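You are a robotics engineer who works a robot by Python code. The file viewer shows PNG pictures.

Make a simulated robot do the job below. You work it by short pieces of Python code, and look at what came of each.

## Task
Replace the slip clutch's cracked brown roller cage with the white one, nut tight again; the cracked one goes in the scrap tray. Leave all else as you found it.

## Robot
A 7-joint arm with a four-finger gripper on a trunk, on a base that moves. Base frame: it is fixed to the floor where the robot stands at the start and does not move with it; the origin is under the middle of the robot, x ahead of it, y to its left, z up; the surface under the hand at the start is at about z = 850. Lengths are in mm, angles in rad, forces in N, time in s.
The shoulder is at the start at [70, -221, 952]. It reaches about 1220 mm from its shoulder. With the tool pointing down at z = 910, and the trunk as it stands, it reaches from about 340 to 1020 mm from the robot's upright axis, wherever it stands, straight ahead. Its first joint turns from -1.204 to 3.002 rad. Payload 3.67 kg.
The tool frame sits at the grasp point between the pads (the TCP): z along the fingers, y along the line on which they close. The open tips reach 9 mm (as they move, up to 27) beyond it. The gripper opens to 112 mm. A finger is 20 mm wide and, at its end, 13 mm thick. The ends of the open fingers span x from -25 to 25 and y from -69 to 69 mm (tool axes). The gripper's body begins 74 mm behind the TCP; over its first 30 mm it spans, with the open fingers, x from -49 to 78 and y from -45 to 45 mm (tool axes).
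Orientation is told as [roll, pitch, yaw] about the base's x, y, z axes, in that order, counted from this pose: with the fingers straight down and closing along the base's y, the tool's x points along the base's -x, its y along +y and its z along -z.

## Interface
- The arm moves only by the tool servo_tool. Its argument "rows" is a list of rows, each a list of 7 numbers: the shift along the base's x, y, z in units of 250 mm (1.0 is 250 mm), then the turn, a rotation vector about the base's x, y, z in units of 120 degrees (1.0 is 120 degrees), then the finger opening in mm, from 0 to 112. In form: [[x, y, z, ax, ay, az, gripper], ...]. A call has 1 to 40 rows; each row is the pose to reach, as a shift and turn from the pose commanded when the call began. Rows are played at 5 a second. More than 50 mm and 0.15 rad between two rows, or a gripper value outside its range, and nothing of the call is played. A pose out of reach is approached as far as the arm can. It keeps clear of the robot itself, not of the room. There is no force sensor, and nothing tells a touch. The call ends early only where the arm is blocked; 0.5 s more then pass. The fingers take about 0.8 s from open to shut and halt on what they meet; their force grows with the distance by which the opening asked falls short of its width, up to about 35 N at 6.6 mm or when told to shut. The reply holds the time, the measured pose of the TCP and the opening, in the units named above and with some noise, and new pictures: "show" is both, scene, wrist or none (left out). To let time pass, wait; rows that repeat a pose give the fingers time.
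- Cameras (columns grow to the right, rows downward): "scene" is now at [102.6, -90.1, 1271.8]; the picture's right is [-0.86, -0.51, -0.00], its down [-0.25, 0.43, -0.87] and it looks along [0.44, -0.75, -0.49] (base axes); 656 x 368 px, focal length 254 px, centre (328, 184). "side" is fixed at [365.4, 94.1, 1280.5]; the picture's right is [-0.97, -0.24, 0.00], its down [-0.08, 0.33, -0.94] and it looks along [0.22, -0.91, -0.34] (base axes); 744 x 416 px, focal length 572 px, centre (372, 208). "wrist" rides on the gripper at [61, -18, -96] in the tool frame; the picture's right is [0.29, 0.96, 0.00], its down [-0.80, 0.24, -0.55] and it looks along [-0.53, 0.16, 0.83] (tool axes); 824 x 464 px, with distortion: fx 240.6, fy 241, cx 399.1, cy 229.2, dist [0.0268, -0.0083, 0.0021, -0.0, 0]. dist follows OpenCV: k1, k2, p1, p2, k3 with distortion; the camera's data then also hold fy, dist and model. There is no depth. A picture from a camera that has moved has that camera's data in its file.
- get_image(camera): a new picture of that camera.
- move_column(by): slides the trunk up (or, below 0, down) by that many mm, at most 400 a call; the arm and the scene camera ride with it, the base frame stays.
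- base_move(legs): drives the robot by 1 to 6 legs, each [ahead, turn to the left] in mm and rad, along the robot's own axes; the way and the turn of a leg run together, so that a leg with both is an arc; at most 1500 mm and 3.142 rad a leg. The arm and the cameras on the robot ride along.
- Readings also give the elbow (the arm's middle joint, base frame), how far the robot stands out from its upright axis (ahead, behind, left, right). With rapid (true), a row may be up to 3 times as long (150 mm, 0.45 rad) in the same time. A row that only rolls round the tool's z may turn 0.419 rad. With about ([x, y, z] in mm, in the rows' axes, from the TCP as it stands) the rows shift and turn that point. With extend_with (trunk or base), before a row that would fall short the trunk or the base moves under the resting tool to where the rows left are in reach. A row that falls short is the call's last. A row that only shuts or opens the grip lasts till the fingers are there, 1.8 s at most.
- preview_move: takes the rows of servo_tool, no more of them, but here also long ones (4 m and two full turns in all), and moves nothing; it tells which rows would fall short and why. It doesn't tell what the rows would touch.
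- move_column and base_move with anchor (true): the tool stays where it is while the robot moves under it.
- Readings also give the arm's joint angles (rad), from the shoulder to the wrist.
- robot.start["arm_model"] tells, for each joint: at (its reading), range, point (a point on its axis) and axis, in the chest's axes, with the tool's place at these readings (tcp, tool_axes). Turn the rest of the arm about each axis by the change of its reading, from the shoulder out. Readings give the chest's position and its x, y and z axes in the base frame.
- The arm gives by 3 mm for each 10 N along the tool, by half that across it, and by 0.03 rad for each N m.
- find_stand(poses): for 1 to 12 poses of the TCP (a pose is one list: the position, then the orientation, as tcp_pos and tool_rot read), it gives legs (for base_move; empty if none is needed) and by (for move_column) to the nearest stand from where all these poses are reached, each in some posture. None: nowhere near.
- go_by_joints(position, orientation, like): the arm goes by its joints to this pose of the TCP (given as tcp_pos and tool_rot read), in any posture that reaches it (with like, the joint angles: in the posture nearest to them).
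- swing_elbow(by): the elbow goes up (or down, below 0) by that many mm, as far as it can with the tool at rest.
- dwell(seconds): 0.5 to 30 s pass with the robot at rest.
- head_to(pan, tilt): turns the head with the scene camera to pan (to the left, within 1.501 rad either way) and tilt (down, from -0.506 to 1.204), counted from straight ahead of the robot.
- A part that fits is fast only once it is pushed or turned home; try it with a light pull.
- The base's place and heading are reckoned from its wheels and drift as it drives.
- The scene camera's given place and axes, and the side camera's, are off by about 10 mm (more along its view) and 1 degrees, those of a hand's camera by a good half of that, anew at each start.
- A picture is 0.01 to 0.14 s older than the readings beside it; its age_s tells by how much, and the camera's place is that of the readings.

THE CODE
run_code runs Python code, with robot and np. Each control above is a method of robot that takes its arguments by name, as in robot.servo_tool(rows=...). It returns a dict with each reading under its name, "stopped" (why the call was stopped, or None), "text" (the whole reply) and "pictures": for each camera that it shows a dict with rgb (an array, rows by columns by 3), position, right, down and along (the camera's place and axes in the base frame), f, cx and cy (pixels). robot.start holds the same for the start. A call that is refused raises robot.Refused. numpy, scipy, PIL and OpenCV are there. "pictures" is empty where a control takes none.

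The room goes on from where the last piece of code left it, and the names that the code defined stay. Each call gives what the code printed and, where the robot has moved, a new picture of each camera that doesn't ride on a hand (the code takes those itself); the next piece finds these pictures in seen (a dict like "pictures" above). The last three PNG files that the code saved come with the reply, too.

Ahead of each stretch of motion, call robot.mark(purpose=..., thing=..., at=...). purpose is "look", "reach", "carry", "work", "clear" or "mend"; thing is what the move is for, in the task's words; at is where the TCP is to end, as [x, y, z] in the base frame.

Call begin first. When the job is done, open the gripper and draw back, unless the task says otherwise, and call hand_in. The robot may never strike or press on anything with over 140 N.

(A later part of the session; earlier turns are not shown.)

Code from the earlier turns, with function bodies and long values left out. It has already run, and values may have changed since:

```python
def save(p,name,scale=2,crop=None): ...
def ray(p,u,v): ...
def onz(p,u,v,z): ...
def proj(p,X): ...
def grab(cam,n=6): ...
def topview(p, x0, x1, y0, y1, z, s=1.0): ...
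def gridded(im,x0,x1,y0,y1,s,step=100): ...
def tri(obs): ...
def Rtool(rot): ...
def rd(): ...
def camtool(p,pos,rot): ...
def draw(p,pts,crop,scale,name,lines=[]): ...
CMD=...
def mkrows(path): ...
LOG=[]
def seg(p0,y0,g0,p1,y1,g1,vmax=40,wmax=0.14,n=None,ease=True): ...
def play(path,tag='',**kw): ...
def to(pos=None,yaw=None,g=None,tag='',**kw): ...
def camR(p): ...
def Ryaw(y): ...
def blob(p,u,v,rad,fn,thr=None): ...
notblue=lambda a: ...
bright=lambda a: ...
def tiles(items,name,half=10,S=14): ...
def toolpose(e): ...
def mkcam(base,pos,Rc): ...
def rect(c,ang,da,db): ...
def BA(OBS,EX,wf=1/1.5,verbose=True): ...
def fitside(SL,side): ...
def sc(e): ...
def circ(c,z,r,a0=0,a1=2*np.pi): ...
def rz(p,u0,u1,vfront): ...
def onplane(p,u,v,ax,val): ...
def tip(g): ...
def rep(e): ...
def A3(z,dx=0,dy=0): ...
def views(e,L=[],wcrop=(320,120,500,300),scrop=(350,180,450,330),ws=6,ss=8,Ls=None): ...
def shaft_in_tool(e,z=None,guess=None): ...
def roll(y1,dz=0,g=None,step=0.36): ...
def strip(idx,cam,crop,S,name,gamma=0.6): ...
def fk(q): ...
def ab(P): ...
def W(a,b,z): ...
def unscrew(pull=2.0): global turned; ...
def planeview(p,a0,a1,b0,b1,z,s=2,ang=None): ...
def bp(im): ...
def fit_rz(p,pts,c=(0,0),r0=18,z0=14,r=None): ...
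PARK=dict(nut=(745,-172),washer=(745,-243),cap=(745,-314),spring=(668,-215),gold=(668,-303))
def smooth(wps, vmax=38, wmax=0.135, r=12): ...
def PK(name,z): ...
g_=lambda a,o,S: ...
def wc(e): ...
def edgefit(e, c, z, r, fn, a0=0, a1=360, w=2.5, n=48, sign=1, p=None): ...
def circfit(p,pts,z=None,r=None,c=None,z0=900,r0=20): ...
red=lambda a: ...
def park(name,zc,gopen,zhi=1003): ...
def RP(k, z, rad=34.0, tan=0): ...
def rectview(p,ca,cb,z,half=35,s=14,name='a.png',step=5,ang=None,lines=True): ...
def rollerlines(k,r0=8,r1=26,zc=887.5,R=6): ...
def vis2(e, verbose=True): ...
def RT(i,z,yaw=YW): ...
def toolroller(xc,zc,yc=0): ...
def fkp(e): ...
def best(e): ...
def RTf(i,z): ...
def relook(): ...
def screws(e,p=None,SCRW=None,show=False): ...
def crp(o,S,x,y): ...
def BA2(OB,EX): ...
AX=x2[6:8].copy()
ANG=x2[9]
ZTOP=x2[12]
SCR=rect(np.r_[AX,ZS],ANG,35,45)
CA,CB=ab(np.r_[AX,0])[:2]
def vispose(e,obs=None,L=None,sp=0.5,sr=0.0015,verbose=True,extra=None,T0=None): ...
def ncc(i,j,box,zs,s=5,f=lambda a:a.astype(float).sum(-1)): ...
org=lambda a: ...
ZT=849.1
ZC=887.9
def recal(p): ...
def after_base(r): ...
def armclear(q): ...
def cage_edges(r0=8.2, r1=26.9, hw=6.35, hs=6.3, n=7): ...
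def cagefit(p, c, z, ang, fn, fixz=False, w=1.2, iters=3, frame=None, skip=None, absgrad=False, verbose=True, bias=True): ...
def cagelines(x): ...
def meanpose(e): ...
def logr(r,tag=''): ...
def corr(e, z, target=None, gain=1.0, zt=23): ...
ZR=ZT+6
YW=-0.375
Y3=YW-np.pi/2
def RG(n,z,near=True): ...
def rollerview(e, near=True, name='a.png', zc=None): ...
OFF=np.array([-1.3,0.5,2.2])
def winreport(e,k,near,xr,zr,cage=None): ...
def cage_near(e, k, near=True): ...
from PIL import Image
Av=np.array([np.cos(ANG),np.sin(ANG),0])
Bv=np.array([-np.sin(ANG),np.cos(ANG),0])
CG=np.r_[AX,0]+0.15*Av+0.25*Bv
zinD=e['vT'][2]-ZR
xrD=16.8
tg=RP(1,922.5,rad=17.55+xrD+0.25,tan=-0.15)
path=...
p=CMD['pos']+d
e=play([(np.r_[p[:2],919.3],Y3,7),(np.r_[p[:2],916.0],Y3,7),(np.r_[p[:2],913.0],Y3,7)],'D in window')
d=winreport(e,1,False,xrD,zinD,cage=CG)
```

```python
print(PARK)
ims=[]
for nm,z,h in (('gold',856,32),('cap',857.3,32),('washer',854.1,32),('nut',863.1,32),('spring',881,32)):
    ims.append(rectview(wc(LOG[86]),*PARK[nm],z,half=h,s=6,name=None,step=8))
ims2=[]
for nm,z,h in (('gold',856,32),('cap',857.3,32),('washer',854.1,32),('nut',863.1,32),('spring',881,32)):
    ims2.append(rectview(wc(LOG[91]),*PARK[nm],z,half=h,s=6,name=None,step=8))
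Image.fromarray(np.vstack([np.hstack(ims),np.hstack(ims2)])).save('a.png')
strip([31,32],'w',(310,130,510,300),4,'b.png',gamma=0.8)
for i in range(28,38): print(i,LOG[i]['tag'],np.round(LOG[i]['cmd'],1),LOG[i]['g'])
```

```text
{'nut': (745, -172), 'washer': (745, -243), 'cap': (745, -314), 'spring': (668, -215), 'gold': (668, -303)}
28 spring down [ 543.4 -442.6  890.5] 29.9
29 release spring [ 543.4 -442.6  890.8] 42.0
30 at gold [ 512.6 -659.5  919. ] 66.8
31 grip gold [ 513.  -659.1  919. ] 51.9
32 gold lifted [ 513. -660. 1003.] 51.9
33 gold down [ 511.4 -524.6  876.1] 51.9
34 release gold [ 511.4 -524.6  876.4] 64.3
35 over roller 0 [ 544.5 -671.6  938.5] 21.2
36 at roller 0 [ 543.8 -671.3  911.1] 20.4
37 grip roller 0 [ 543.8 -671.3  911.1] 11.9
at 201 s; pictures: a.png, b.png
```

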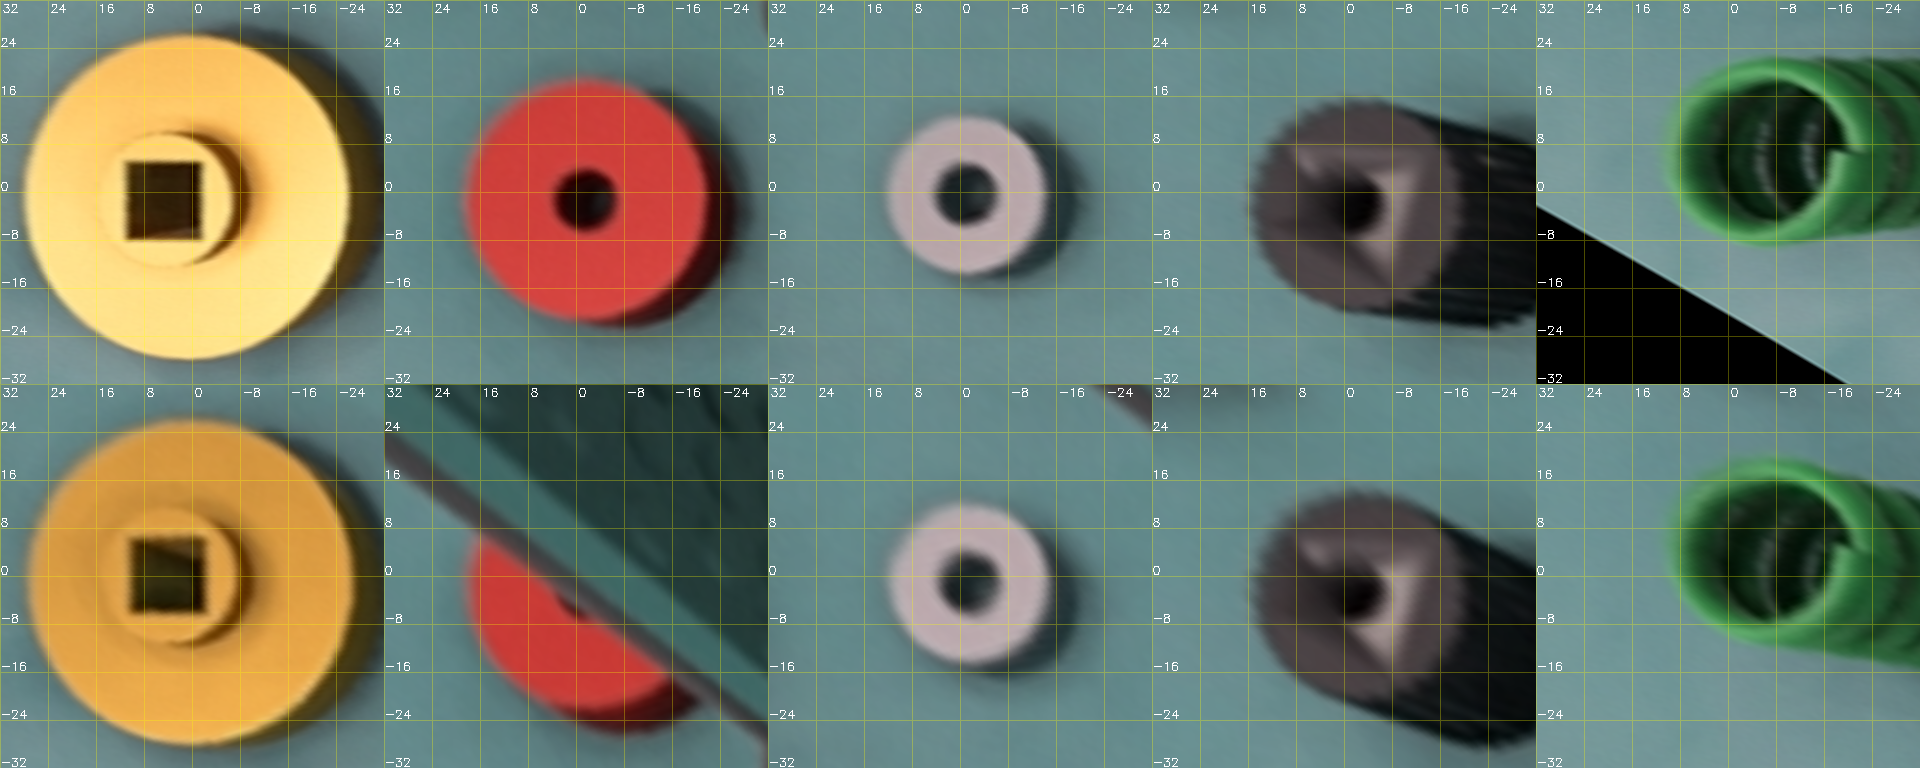

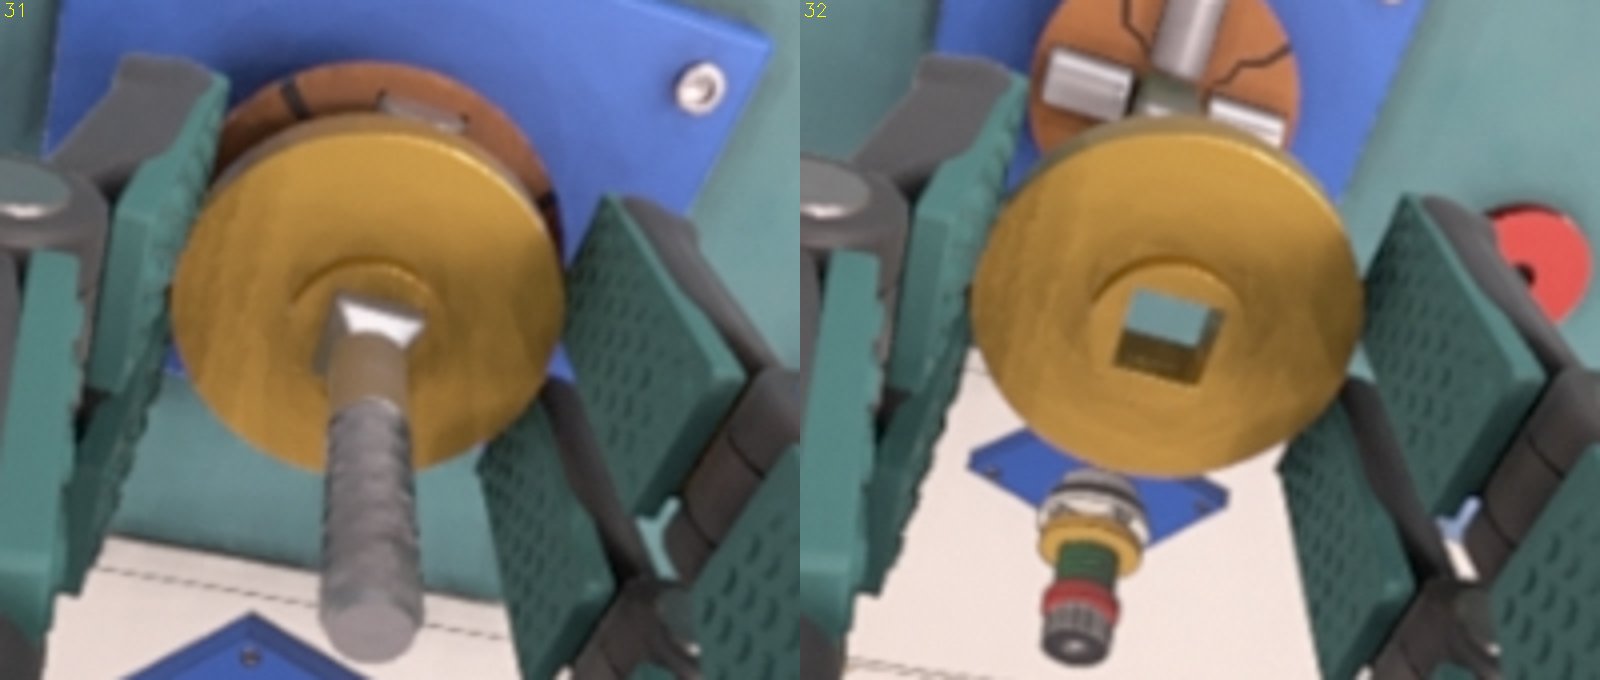

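```python
PK2={'gold':(667.2,-302.5),'cap':(743.6,-315.6),'washer':(744.4,-244.2),'nut':(742.5,-173.8),'spring':(672.5,-221)}
def P2(n,z): return W(*PK2[n],z)-OFF
p=CMD['pos'].copy()
robot.mark(purpose='clear',thing='fourth roller',at=list(RP(1,937,rad=44)+OFF))
e=play([(p,Y3,11),(p,Y3,15),(p+[0,0,1],Y3,20),(p+[0,0,8],Y3,22),(RP(1,937,rad=44),Y3,23)],'D released')
robot.mark(purpose='reach',thing='gold pressure plate',at=list(P2('gold',878.3)+OFF))
path=smooth([(W(CA-8,CB+70,937)-OFF,Y3+0.15,26),(P2('gold',914),YW-0.12,68),(P2('gold',893),YW,68,22),(P2('gold',879),YW,68,10)])
e=play(path,'at gold')
vispose(e,sp=0.8)
rectview(wc(e),*ab(e['vT'])[:2],856,half=32,s=12,name='a.png',step=4)
draw(sc(e),[],(350,220,450,330),8,'b.png',sum([rollerlines(k,8.55,26.55,zc=888.9) for k in range(4)],[]));
```

```text
103 D released t 203.1 stop None cmd [ 530.5 -618.3  934.8] -1.946 pos [ 529.4 -617.5  935.7] [ 0.003 -0.002 -1.94 ] g 23.1 q [ 2.585  0.133 -0.304  2.243  0.15  -0.332  1.072]
   mean [ 528.22 -617.01  936.97] ab [ -1.24  44.36 936.97] dev [-1.02  0.78 -0.03] elbow [ 547. -296. 1601.] right 447.0
104 at gold t 206.6 stop None cmd [ 513.5 -524.2  876.8] -0.375 pos [ 513.8 -522.2  879.2] [ 0.012  0.    -0.374] g 68.0 q [ 2.51   0.183 -0.126  2.384 -0.515 -0.126  0.278]
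   mean [ 512.44 -522.68  879.31] ab [-50.12 126.56 879.31] dev [0.22 1.04 0.31] elbow [ 576. -315. 1573.] right 390.0
   vis [0] [ 512.17 -522.73  879.23] ab [-50.35 126.41 879.23] dev [-0.06  0.99  0.23] rot [ 0.0109 -0.0051  0.0006] cost 0.1
at 207 s; pictures: scene, side, a.png, b.png
```

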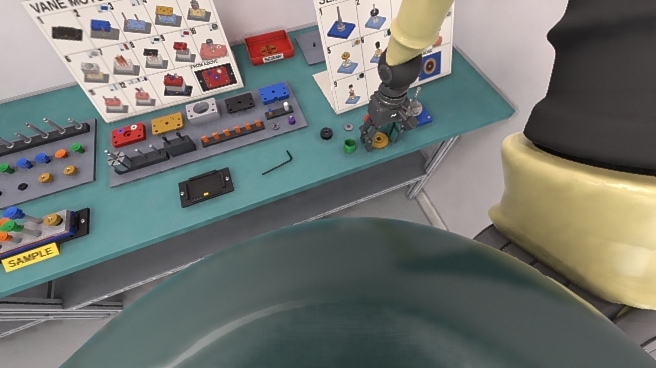

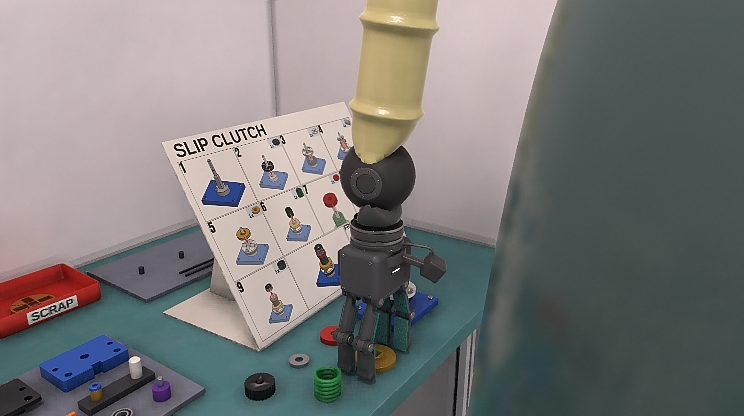

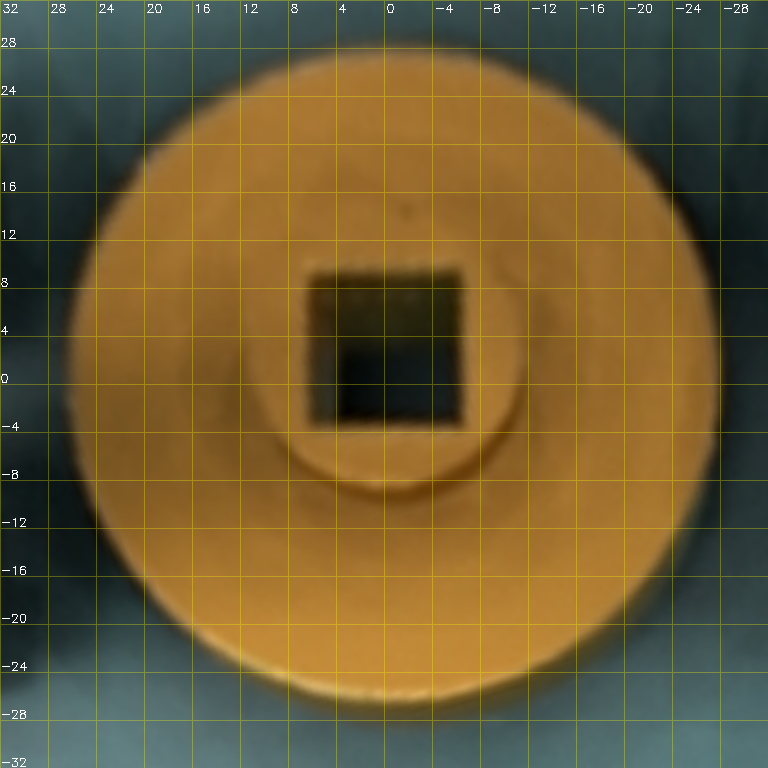

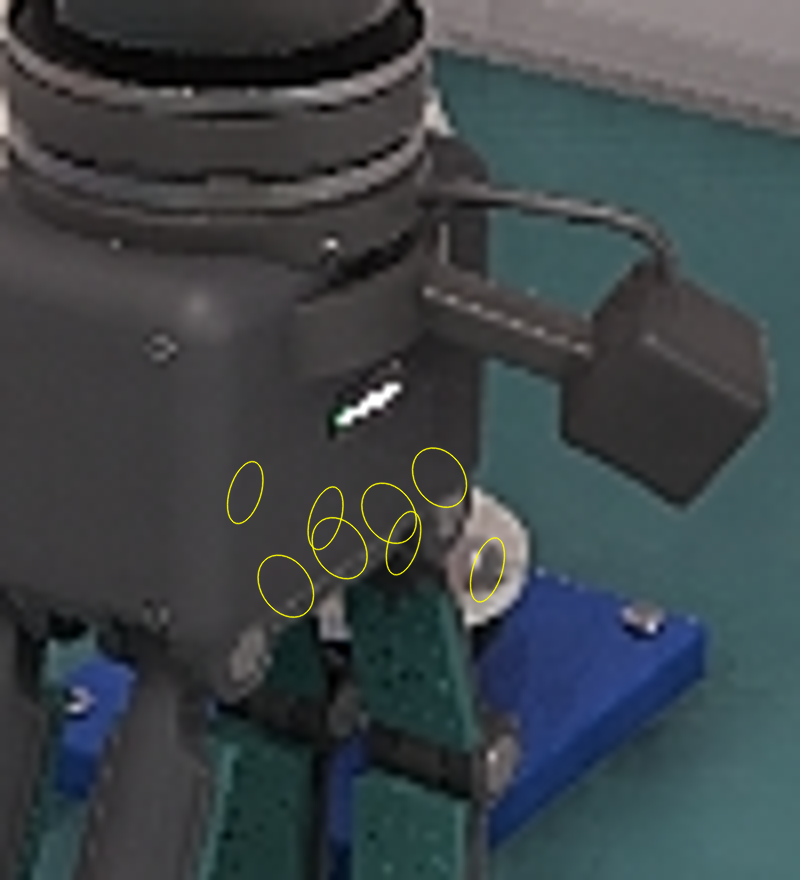

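```python
RLs=sum([rollerlines(k,8.55,26.55,zc=888.9) for k in range(4)],[])
e3=LOG[103]; vispose(e3,sp=0.8)
draw(wc(e3),[],(330,160,480,300),6,'a.png',RLs);
uv=proj(wc(LOG[104]),np.r_[AX,889]); print(uv)
draw(wc(LOG[104]),[],(int(uv[0])-70,int(uv[1])-60,int(uv[0])+70,int(uv[1])+60),7,'b.png',RLs);
```

```text
vis [0] [ 528.16 -617.19  937.04] ab [ -1.23  44.16 937.04] dev [-1.08  0.6   0.04] rot [-0.0036 -0.0029  0.0053] cost 0.0
[113.95350022 264.71778141]
at 207 s; pictures: a.png, b.png
```

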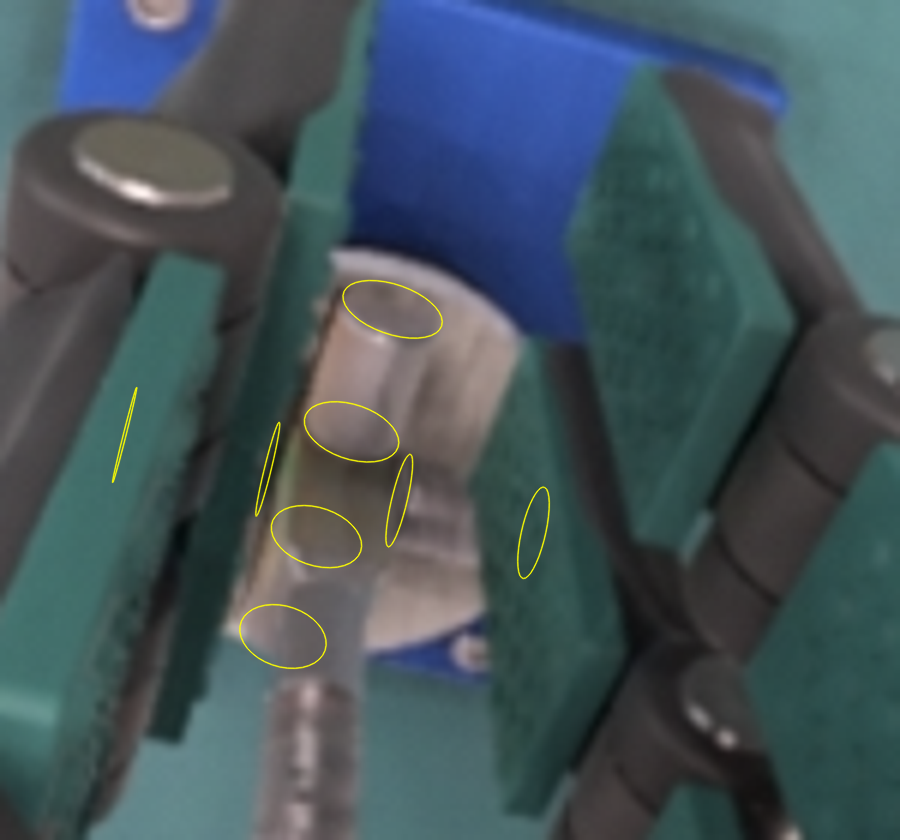

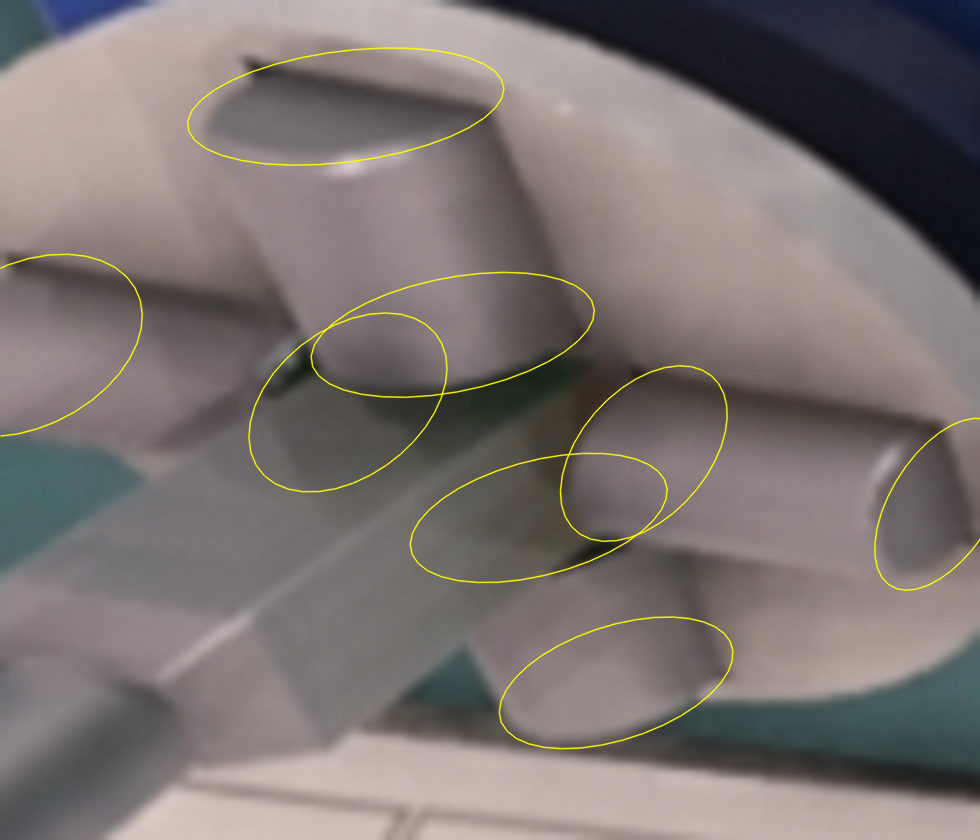

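```python
p=CMD['pos']+0.6*Av-0.8*Bv-[0,0,0.9]
e=play([(p,YW,62),(p,YW,56),(p,YW,48),(p,YW,0),(p,YW,0)],'grip gold')
vispose(e,sp=0.8); zG=e['vT'][2]-ZT; print('plate bottom below TCP',zG)
assert 50<e['g']<54
robot.mark(purpose='carry',thing='gold pressure plate onto the shaft',at=[AX[0],AX[1],923.5])
path=smooth([(p+[0,0,14],YW,0,14),(W(CA-44,CB+112,945)-OFF,YW,0),(W(CA-25,CB+64,996)-OFF,YW,0),(A3(998,-0.3*0,8),YW,0,30),(A3(992),YW,0,8)])
e=play(path,'gold over shaft')
vispose(e,sp=0.8)
T,R=e['vT'],e['vR']
strip([32,105,106],'w',(340,150,470,270),5,'a.png',gamma=0.8)
draw(sc(e),[],(350,200,450,330),7,'b.png',[]);
```

```text
105 grip gold t 208.2 stop None cmd [ 513.8 -525.2  875.9] -0.375 pos [ 512.7 -524.3  878. ] [ 0.007  0.003 -0.374] g 52.2 q [ 2.508  0.183 -0.127  2.381 -0.517 -0.129  0.276]
   mean [ 512.32 -524.53  878.53] ab [-49.57 124.79 878.53] dev [-0.18  0.16  0.43] elbow [ 578. -317. 1574.] right 392.0
   vis [0] [ 511.79 -524.38  878.19] ab [-50.11 124.73 878.19] dev [-0.71  0.3   0.09] rot [ 0.0095 -0.0004  0.0012] cost 0.3
plate bottom below TCP 29.09270115681079
106 gold over shaft t 210.2 stop None cmd [ 514.6 -659.3  989.8] -0.375 pos [ 513.7 -658.1  990.9] [ 0.005  0.003 -0.374] g 52.2 q [ 2.775  0.429 -0.241  2.196 -0.581 -0.55   0.093]
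   mean [ 511.87 -659.12  991.66] ab [ -1.21  -0.81 991.66] dev [-1.42 -0.32 -0.34] elbow [ 442. -438. 1609.] right 529.0
   vis [0, 3] [ 512.09 -659.26  992.01] ab [ -0.95  -0.86 992.01] dev [-1.2  -0.46  0.01] rot [ 0.008  -0.      0.0008] cost 0.2
at 210 s; pictures: scene, side, a.png, b.png
```

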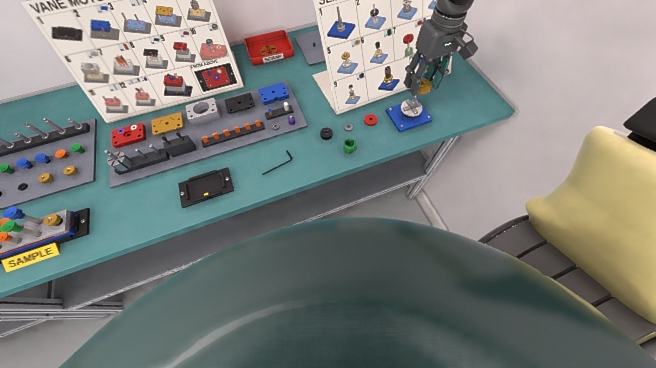

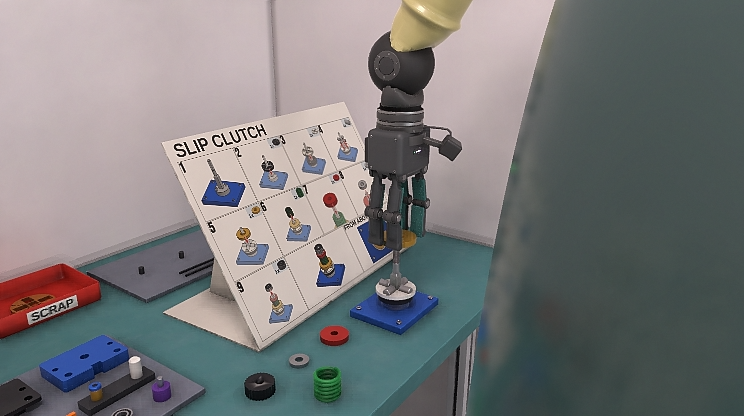

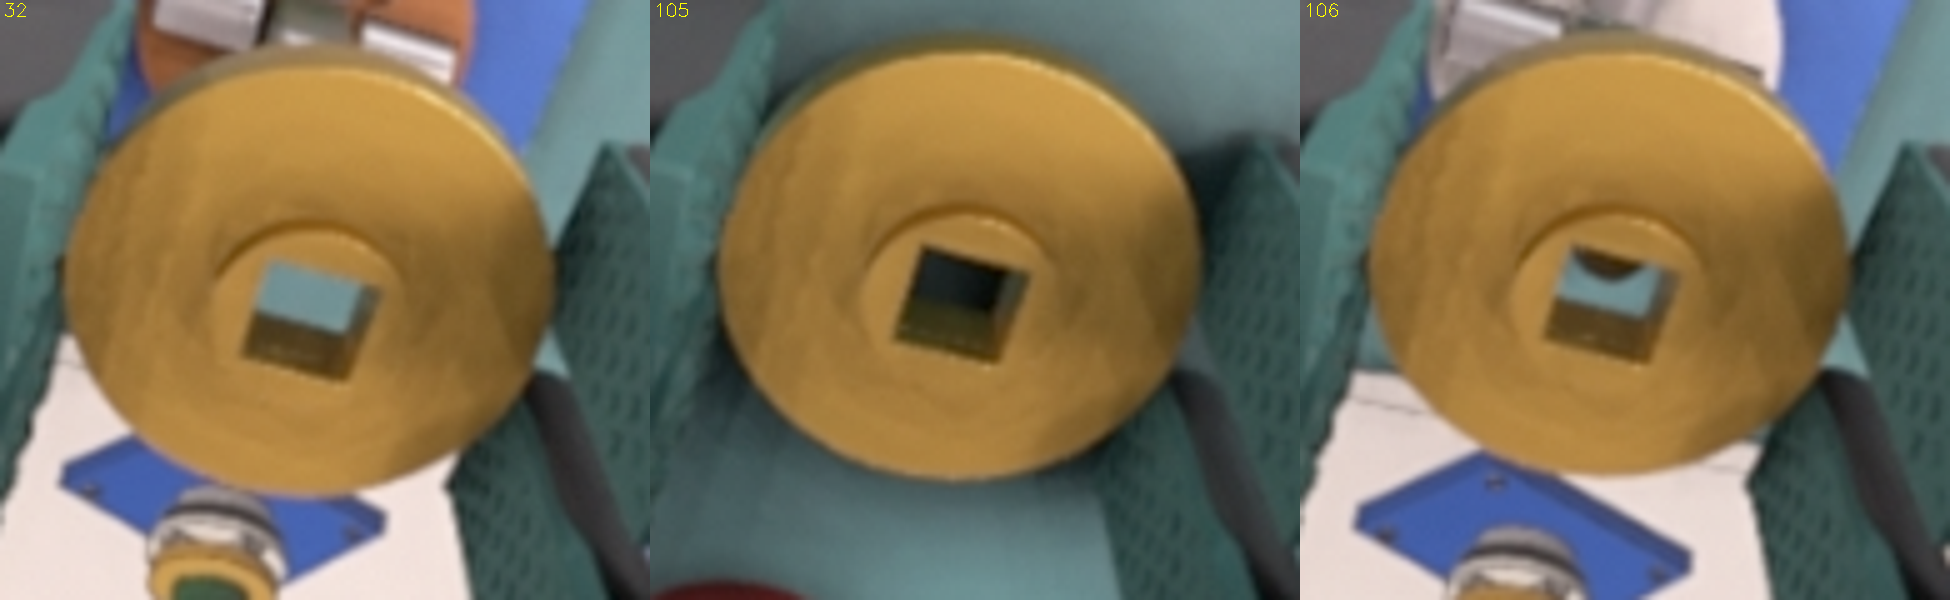

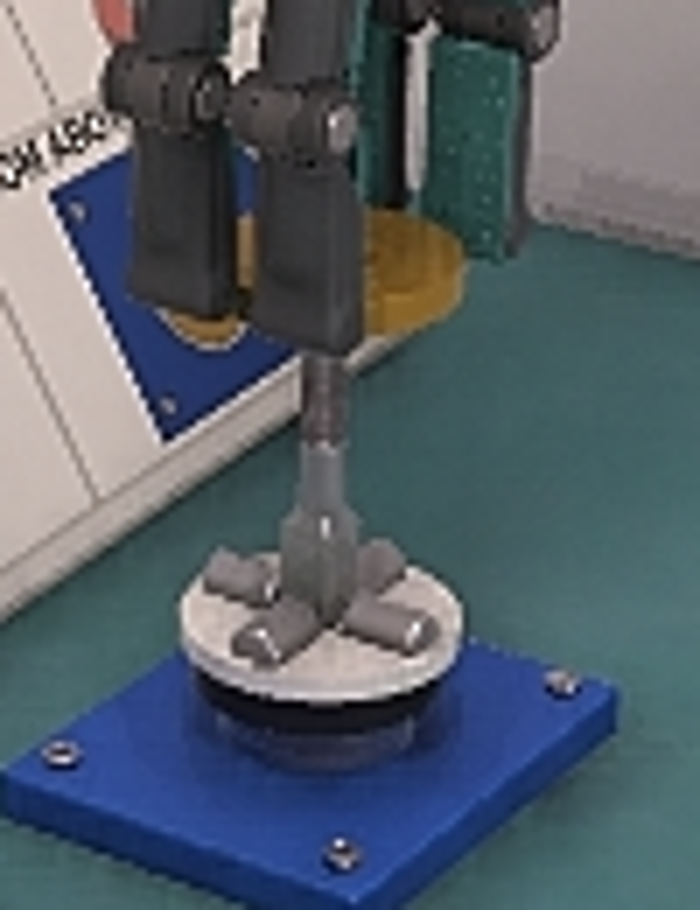

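```python
e=LOG[106]; T,R=e['vT'],e['vR']
p=dict(wc(e)); p['rgb']=np.clip((p['rgb']/255.)**0.7*255,0,255).astype(np.uint8)
ims=[rectview(p,CA,CB,T[2]-zz,half=12,s=26,name=None,step=2) for zz in (17.1,29.1)]+[rectview(p,CA,CB,ZTOP,half=12,s=26,name=None,step=2)]
Image.fromarray(np.hstack(ims)).save('a.png')
goldf=lambda im: im[...,0]-im[...,2]
pts=edgefit(e,T[:2],T[2]-22.1,27,goldf,a0=100,a1=260,n=40)
print(circfit(wc(e),pts,z=T[2]-22.1), AX)
print(CA,CB)
```

```text
(array([ 511.82, -658.94]), 969.91, 26.92, 0.18) [ 513.29274971 -658.79771229]
717.1426094192477 -428.0074186144143
at 210 s; pictures: a.png
```

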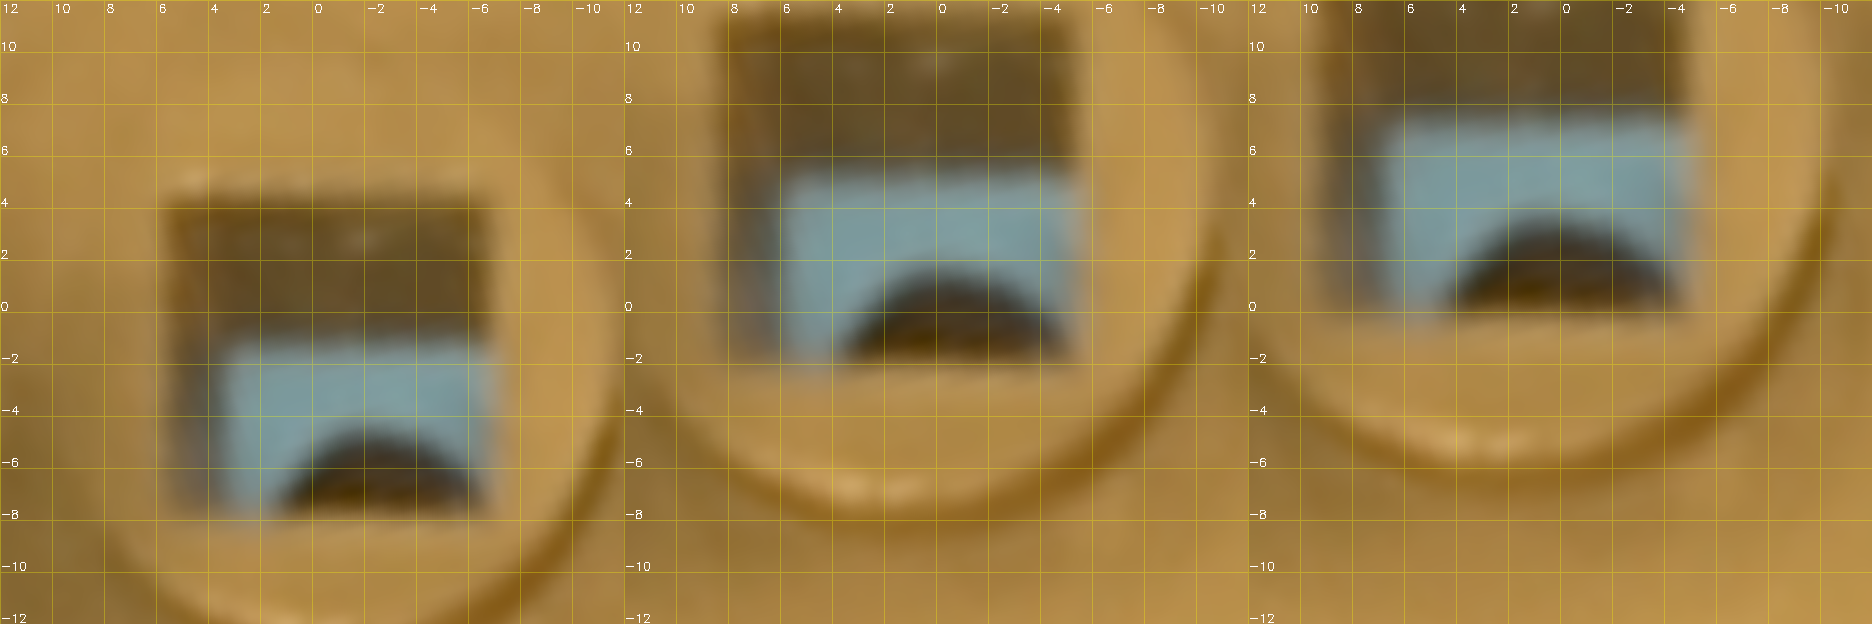

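```python
holeT=R.T@(np.r_[511.82,-658.94,T[2]-22.1]-T); print(holeT)
def hole(e,h=None):
    h=holeT if h is None else h
    P=e['vT']+e['vR']@h; print('   hole - axis xy',np.round(P[:2]-AX,2),'z',round(P[2],2)); return AX-P[:2]
p=CMD['pos']+np.r_[hole(e),0]
x,y=p[:2]
e=play([([x,y,989],YW,0),([x,y,985],YW,0),([x-.2,y,978],YW,0),([x-.5,y,966],YW,0),([x-.8,y,953],YW,0),([x-.9,y,944],YW,0)],'gold on round')
vispose(e,sp=0.8); dd=hole(e)
strip([106,107],'w',(340,140,470,270),6,'a.png',gamma=0.8)
```

```text
[ 0.30541558  0.03068909 22.10183159]
   hole - axis xy [-1.47 -0.14] z 969.91
107 gold on round t 211.9 stop None cmd [ 515.2 -659.2  944. ] -0.375 pos [ 516.9 -657.9  947.3] [ 0.005  0.003 -0.374] g 52.2 q [ 2.683  0.429 -0.237  2.196 -0.609 -0.459  0.12 ]
   mean [ 515.17 -658.33  947.31] ab [  1.58   1.12 947.31] dev [1.31 0.33 1.11] elbow [ 478. -440. 1588.] right 528.0
   vis [0, 3] [ 514.58 -658.52  947.46] ab [  1.1    0.73 947.46] dev [0.72 0.14 1.26] rot [0.0072 0.0005 0.0002] cost 0.4
   hole - axis xy [1.   0.58] z 925.36
at 212 s; pictures: scene, side, a.png
```

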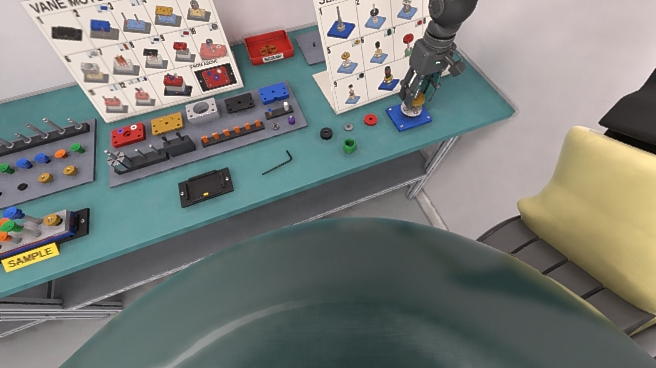

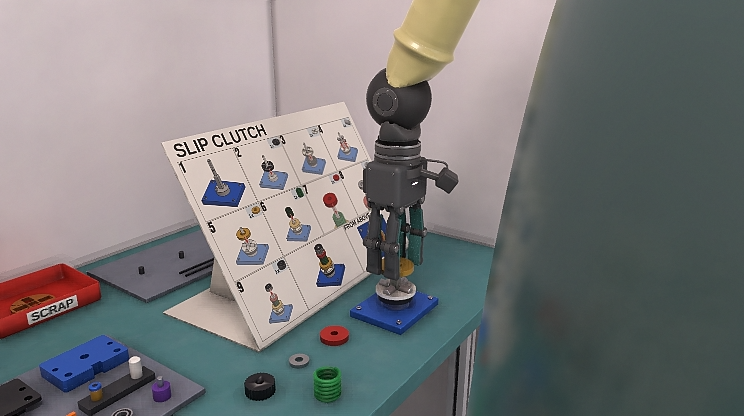

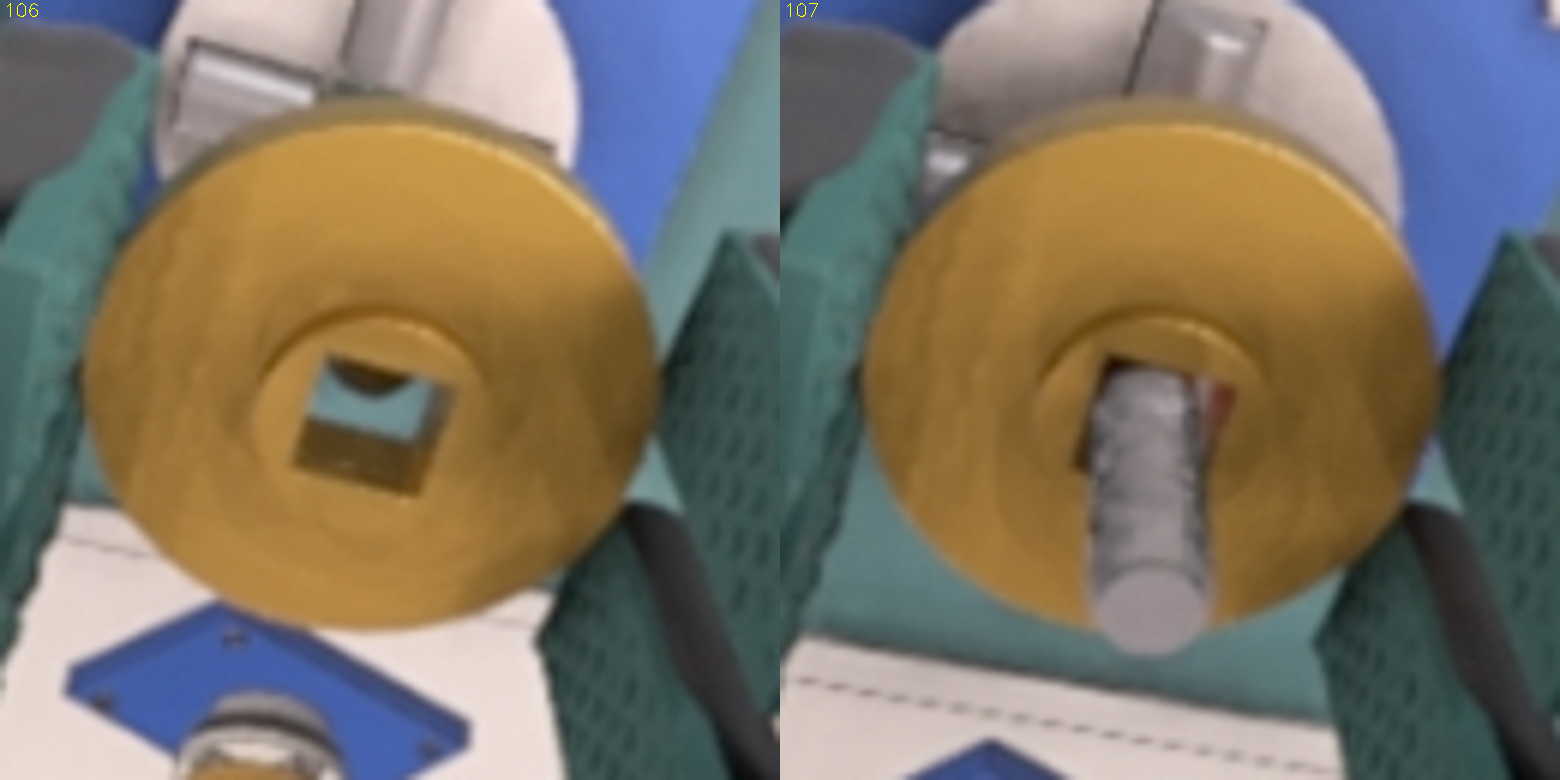

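```python
x,y=CMD['pos'][:2]+dd
e=play([([x,y,942.5],YW,0),([x,y,939.5],YW,0),([x,y,936],YW,0),([x,y,931],YW,0),([x,y,926],YW,0),([x,y,922],YW,0),([x,y,920.3],YW,0)],'gold seated')
vispose(e,sp=0.8); dd=hole(e)
strip([31,108],'w',(340,140,470,300),6,'a.png',gamma=0.8)
strip([31,108],'s',(360,240,440,320),9,'b.png',gamma=0.8)
```

```text
108 gold seated t 213.5 stop None cmd [ 514.2 -659.7  920.3] -0.375 pos [ 513.6 -658.3  923.8] [ 0.007  0.001 -0.374] g 52.2 q [ 2.632  0.429 -0.241  2.194 -0.616 -0.408  0.124]
   mean [ 512.74 -658.85  923.6 ] ab [ -0.49  -0.25 923.6 ] dev [-0.12  0.38  1.1 ] elbow [ 502. -438. 1573.] right 528.0
   vis [0, 3] [ 513.12 -659.29  923.92] ab [  0.02  -0.52 923.92] dev [ 0.26 -0.06  1.42] rot [ 0.0087 -0.0028  0.0003] cost 0.4
   hole - axis xy [-0.38 -0.16] z 901.82
at 214 s; pictures: scene, side, a.png, b.png
```

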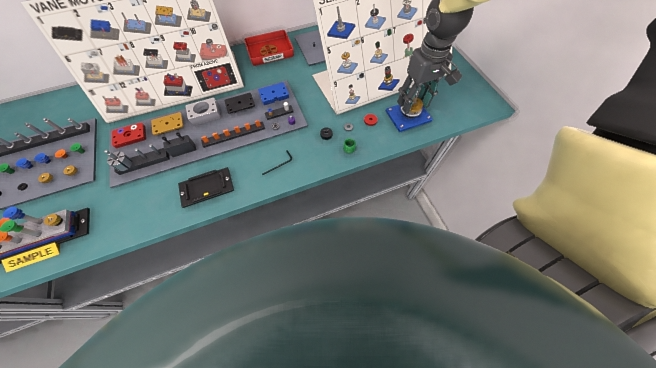

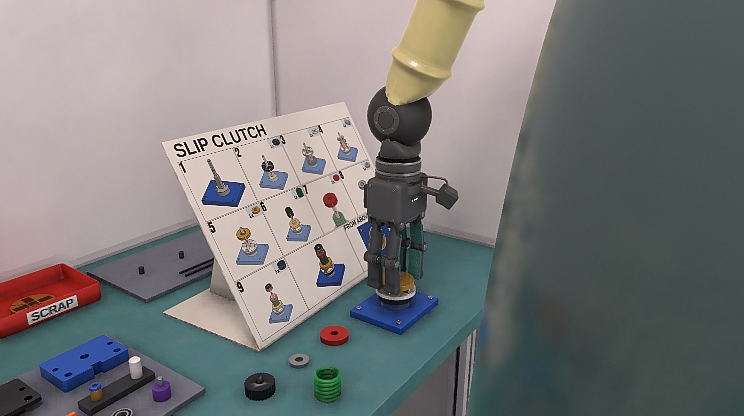

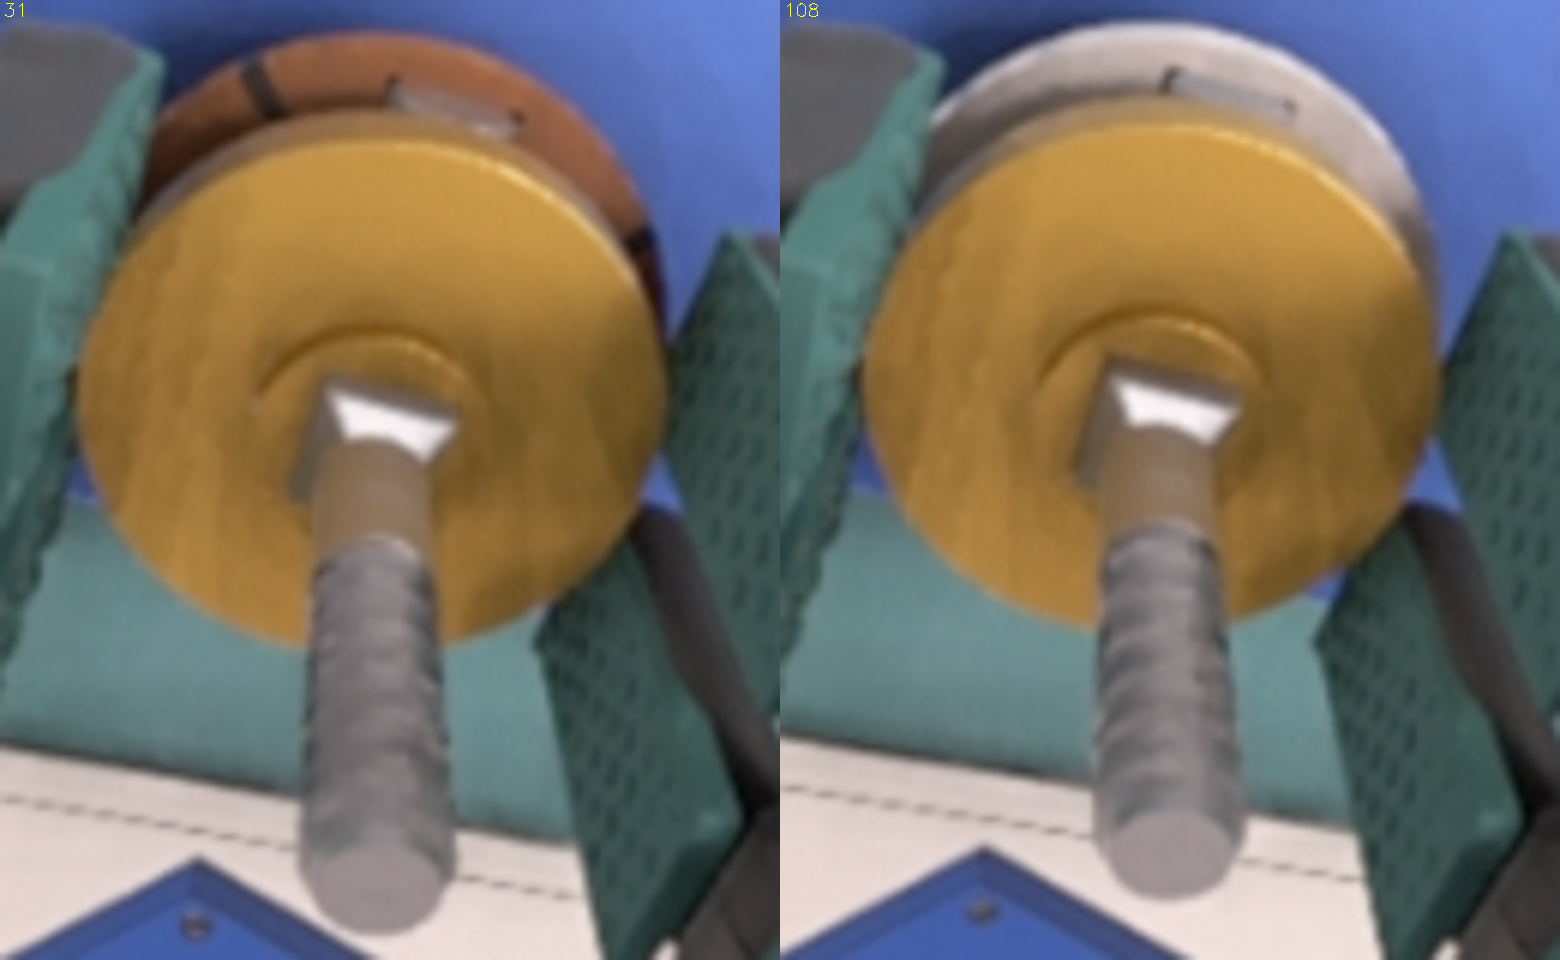

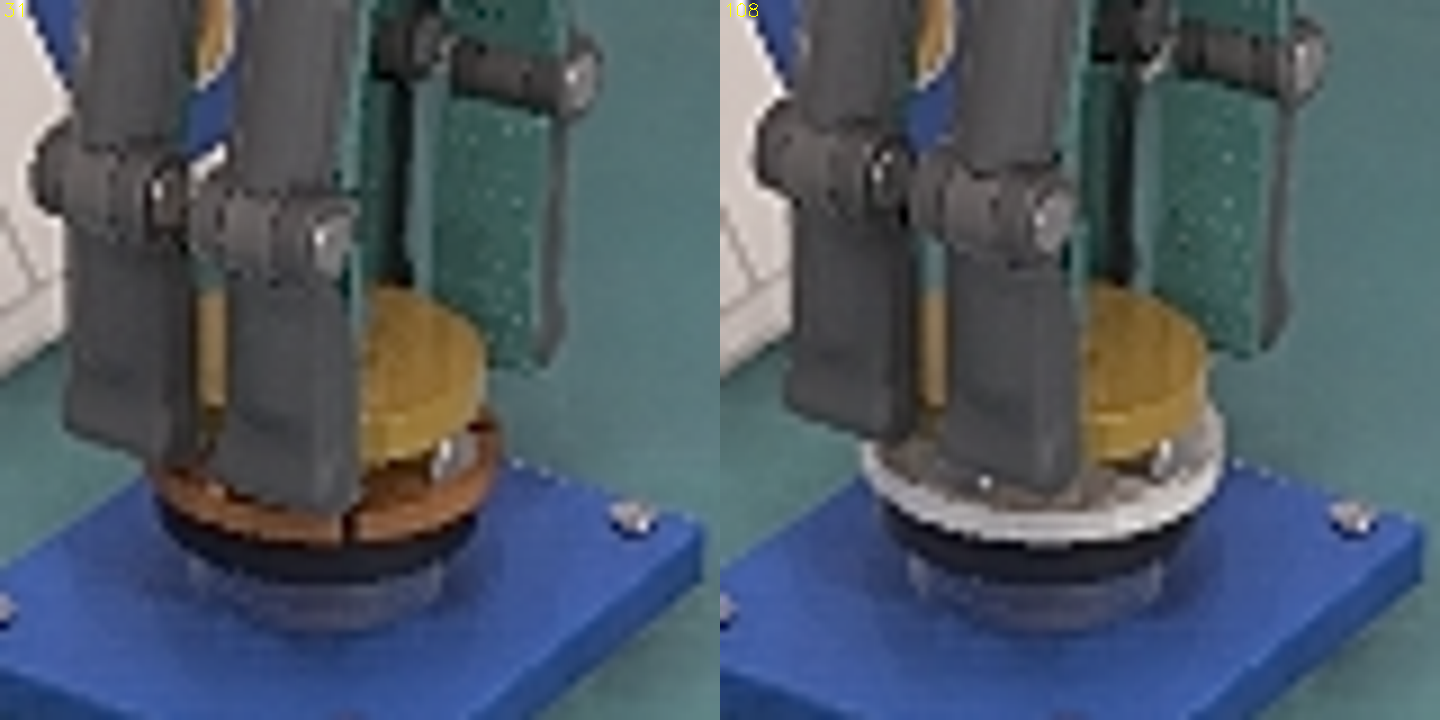

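```python
for i in range(14,30): print(i,LOG[i]['tag'],np.round(LOG[i]['cmd'],1),LOG[i]['g'])
rows=[]
for z in (879,):
    rows.append(np.hstack([rectview(wc(LOG[i]),*PK2['spring'],z,half=24,s=8,name=None,step=4) for i in (86,91,104,106,108)]))
rows.append(np.hstack([rectview(wc(LOG[i]),*PK2['spring'],849.1,half=24,s=8,name=None,step=4) for i in (86,91,104,106,108)]))
Image.fromarray(np.vstack(rows)).save('a.png')
strip([25,26,27,28,29],'w',(350,150,460,270),3,'b.png',gamma=0.7)
c=W(*PK2['spring'],0)
draw(sc(LOG[108]),[],(300,350,360,412),14,'c.png',[circ(c,z,16) for z in (849.1,879)]);
```

```text
14 over washer [ 512.3 -658.3  996.5] 37.7
15 at washer [ 512.1 -658.5  966.5] 35.9
16 grip washer [ 512.1 -658.5  966.5] 21.8
17 washer lifted [ 512.1 -658.5 1002.5] 21.8
18 washer down [ 605.  -496.7  876.8] 21.8
19 release washer [ 605.  -496.7  877.1] 33.5
20 at cap [ 512.3 -658.3  958.5] 51.5
21 grip cap [ 512.1 -659.1  958.5] 36.7
22 cap lifted [ 512.1 -659.6 1008.5] 36.7
23 cap down [ 579.2 -562.8  877.1] 36.7
24 release cap [ 579.2 -562.8  877.4] 47.4
25 at spring [ 512.3 -658.9  941.5] 44.6
26 grip spring [ 512.8 -659.8  941.5] 29.9
27 spring lifted [ 512.8 -660.3 1017.5] 29.9
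28 spring down [ 543.4 -442.6  890.5] 29.9
29 release spring [ 543.4 -442.6  890.8] 42.0
at 214 s; pictures: a.png, b.png, c.png
```

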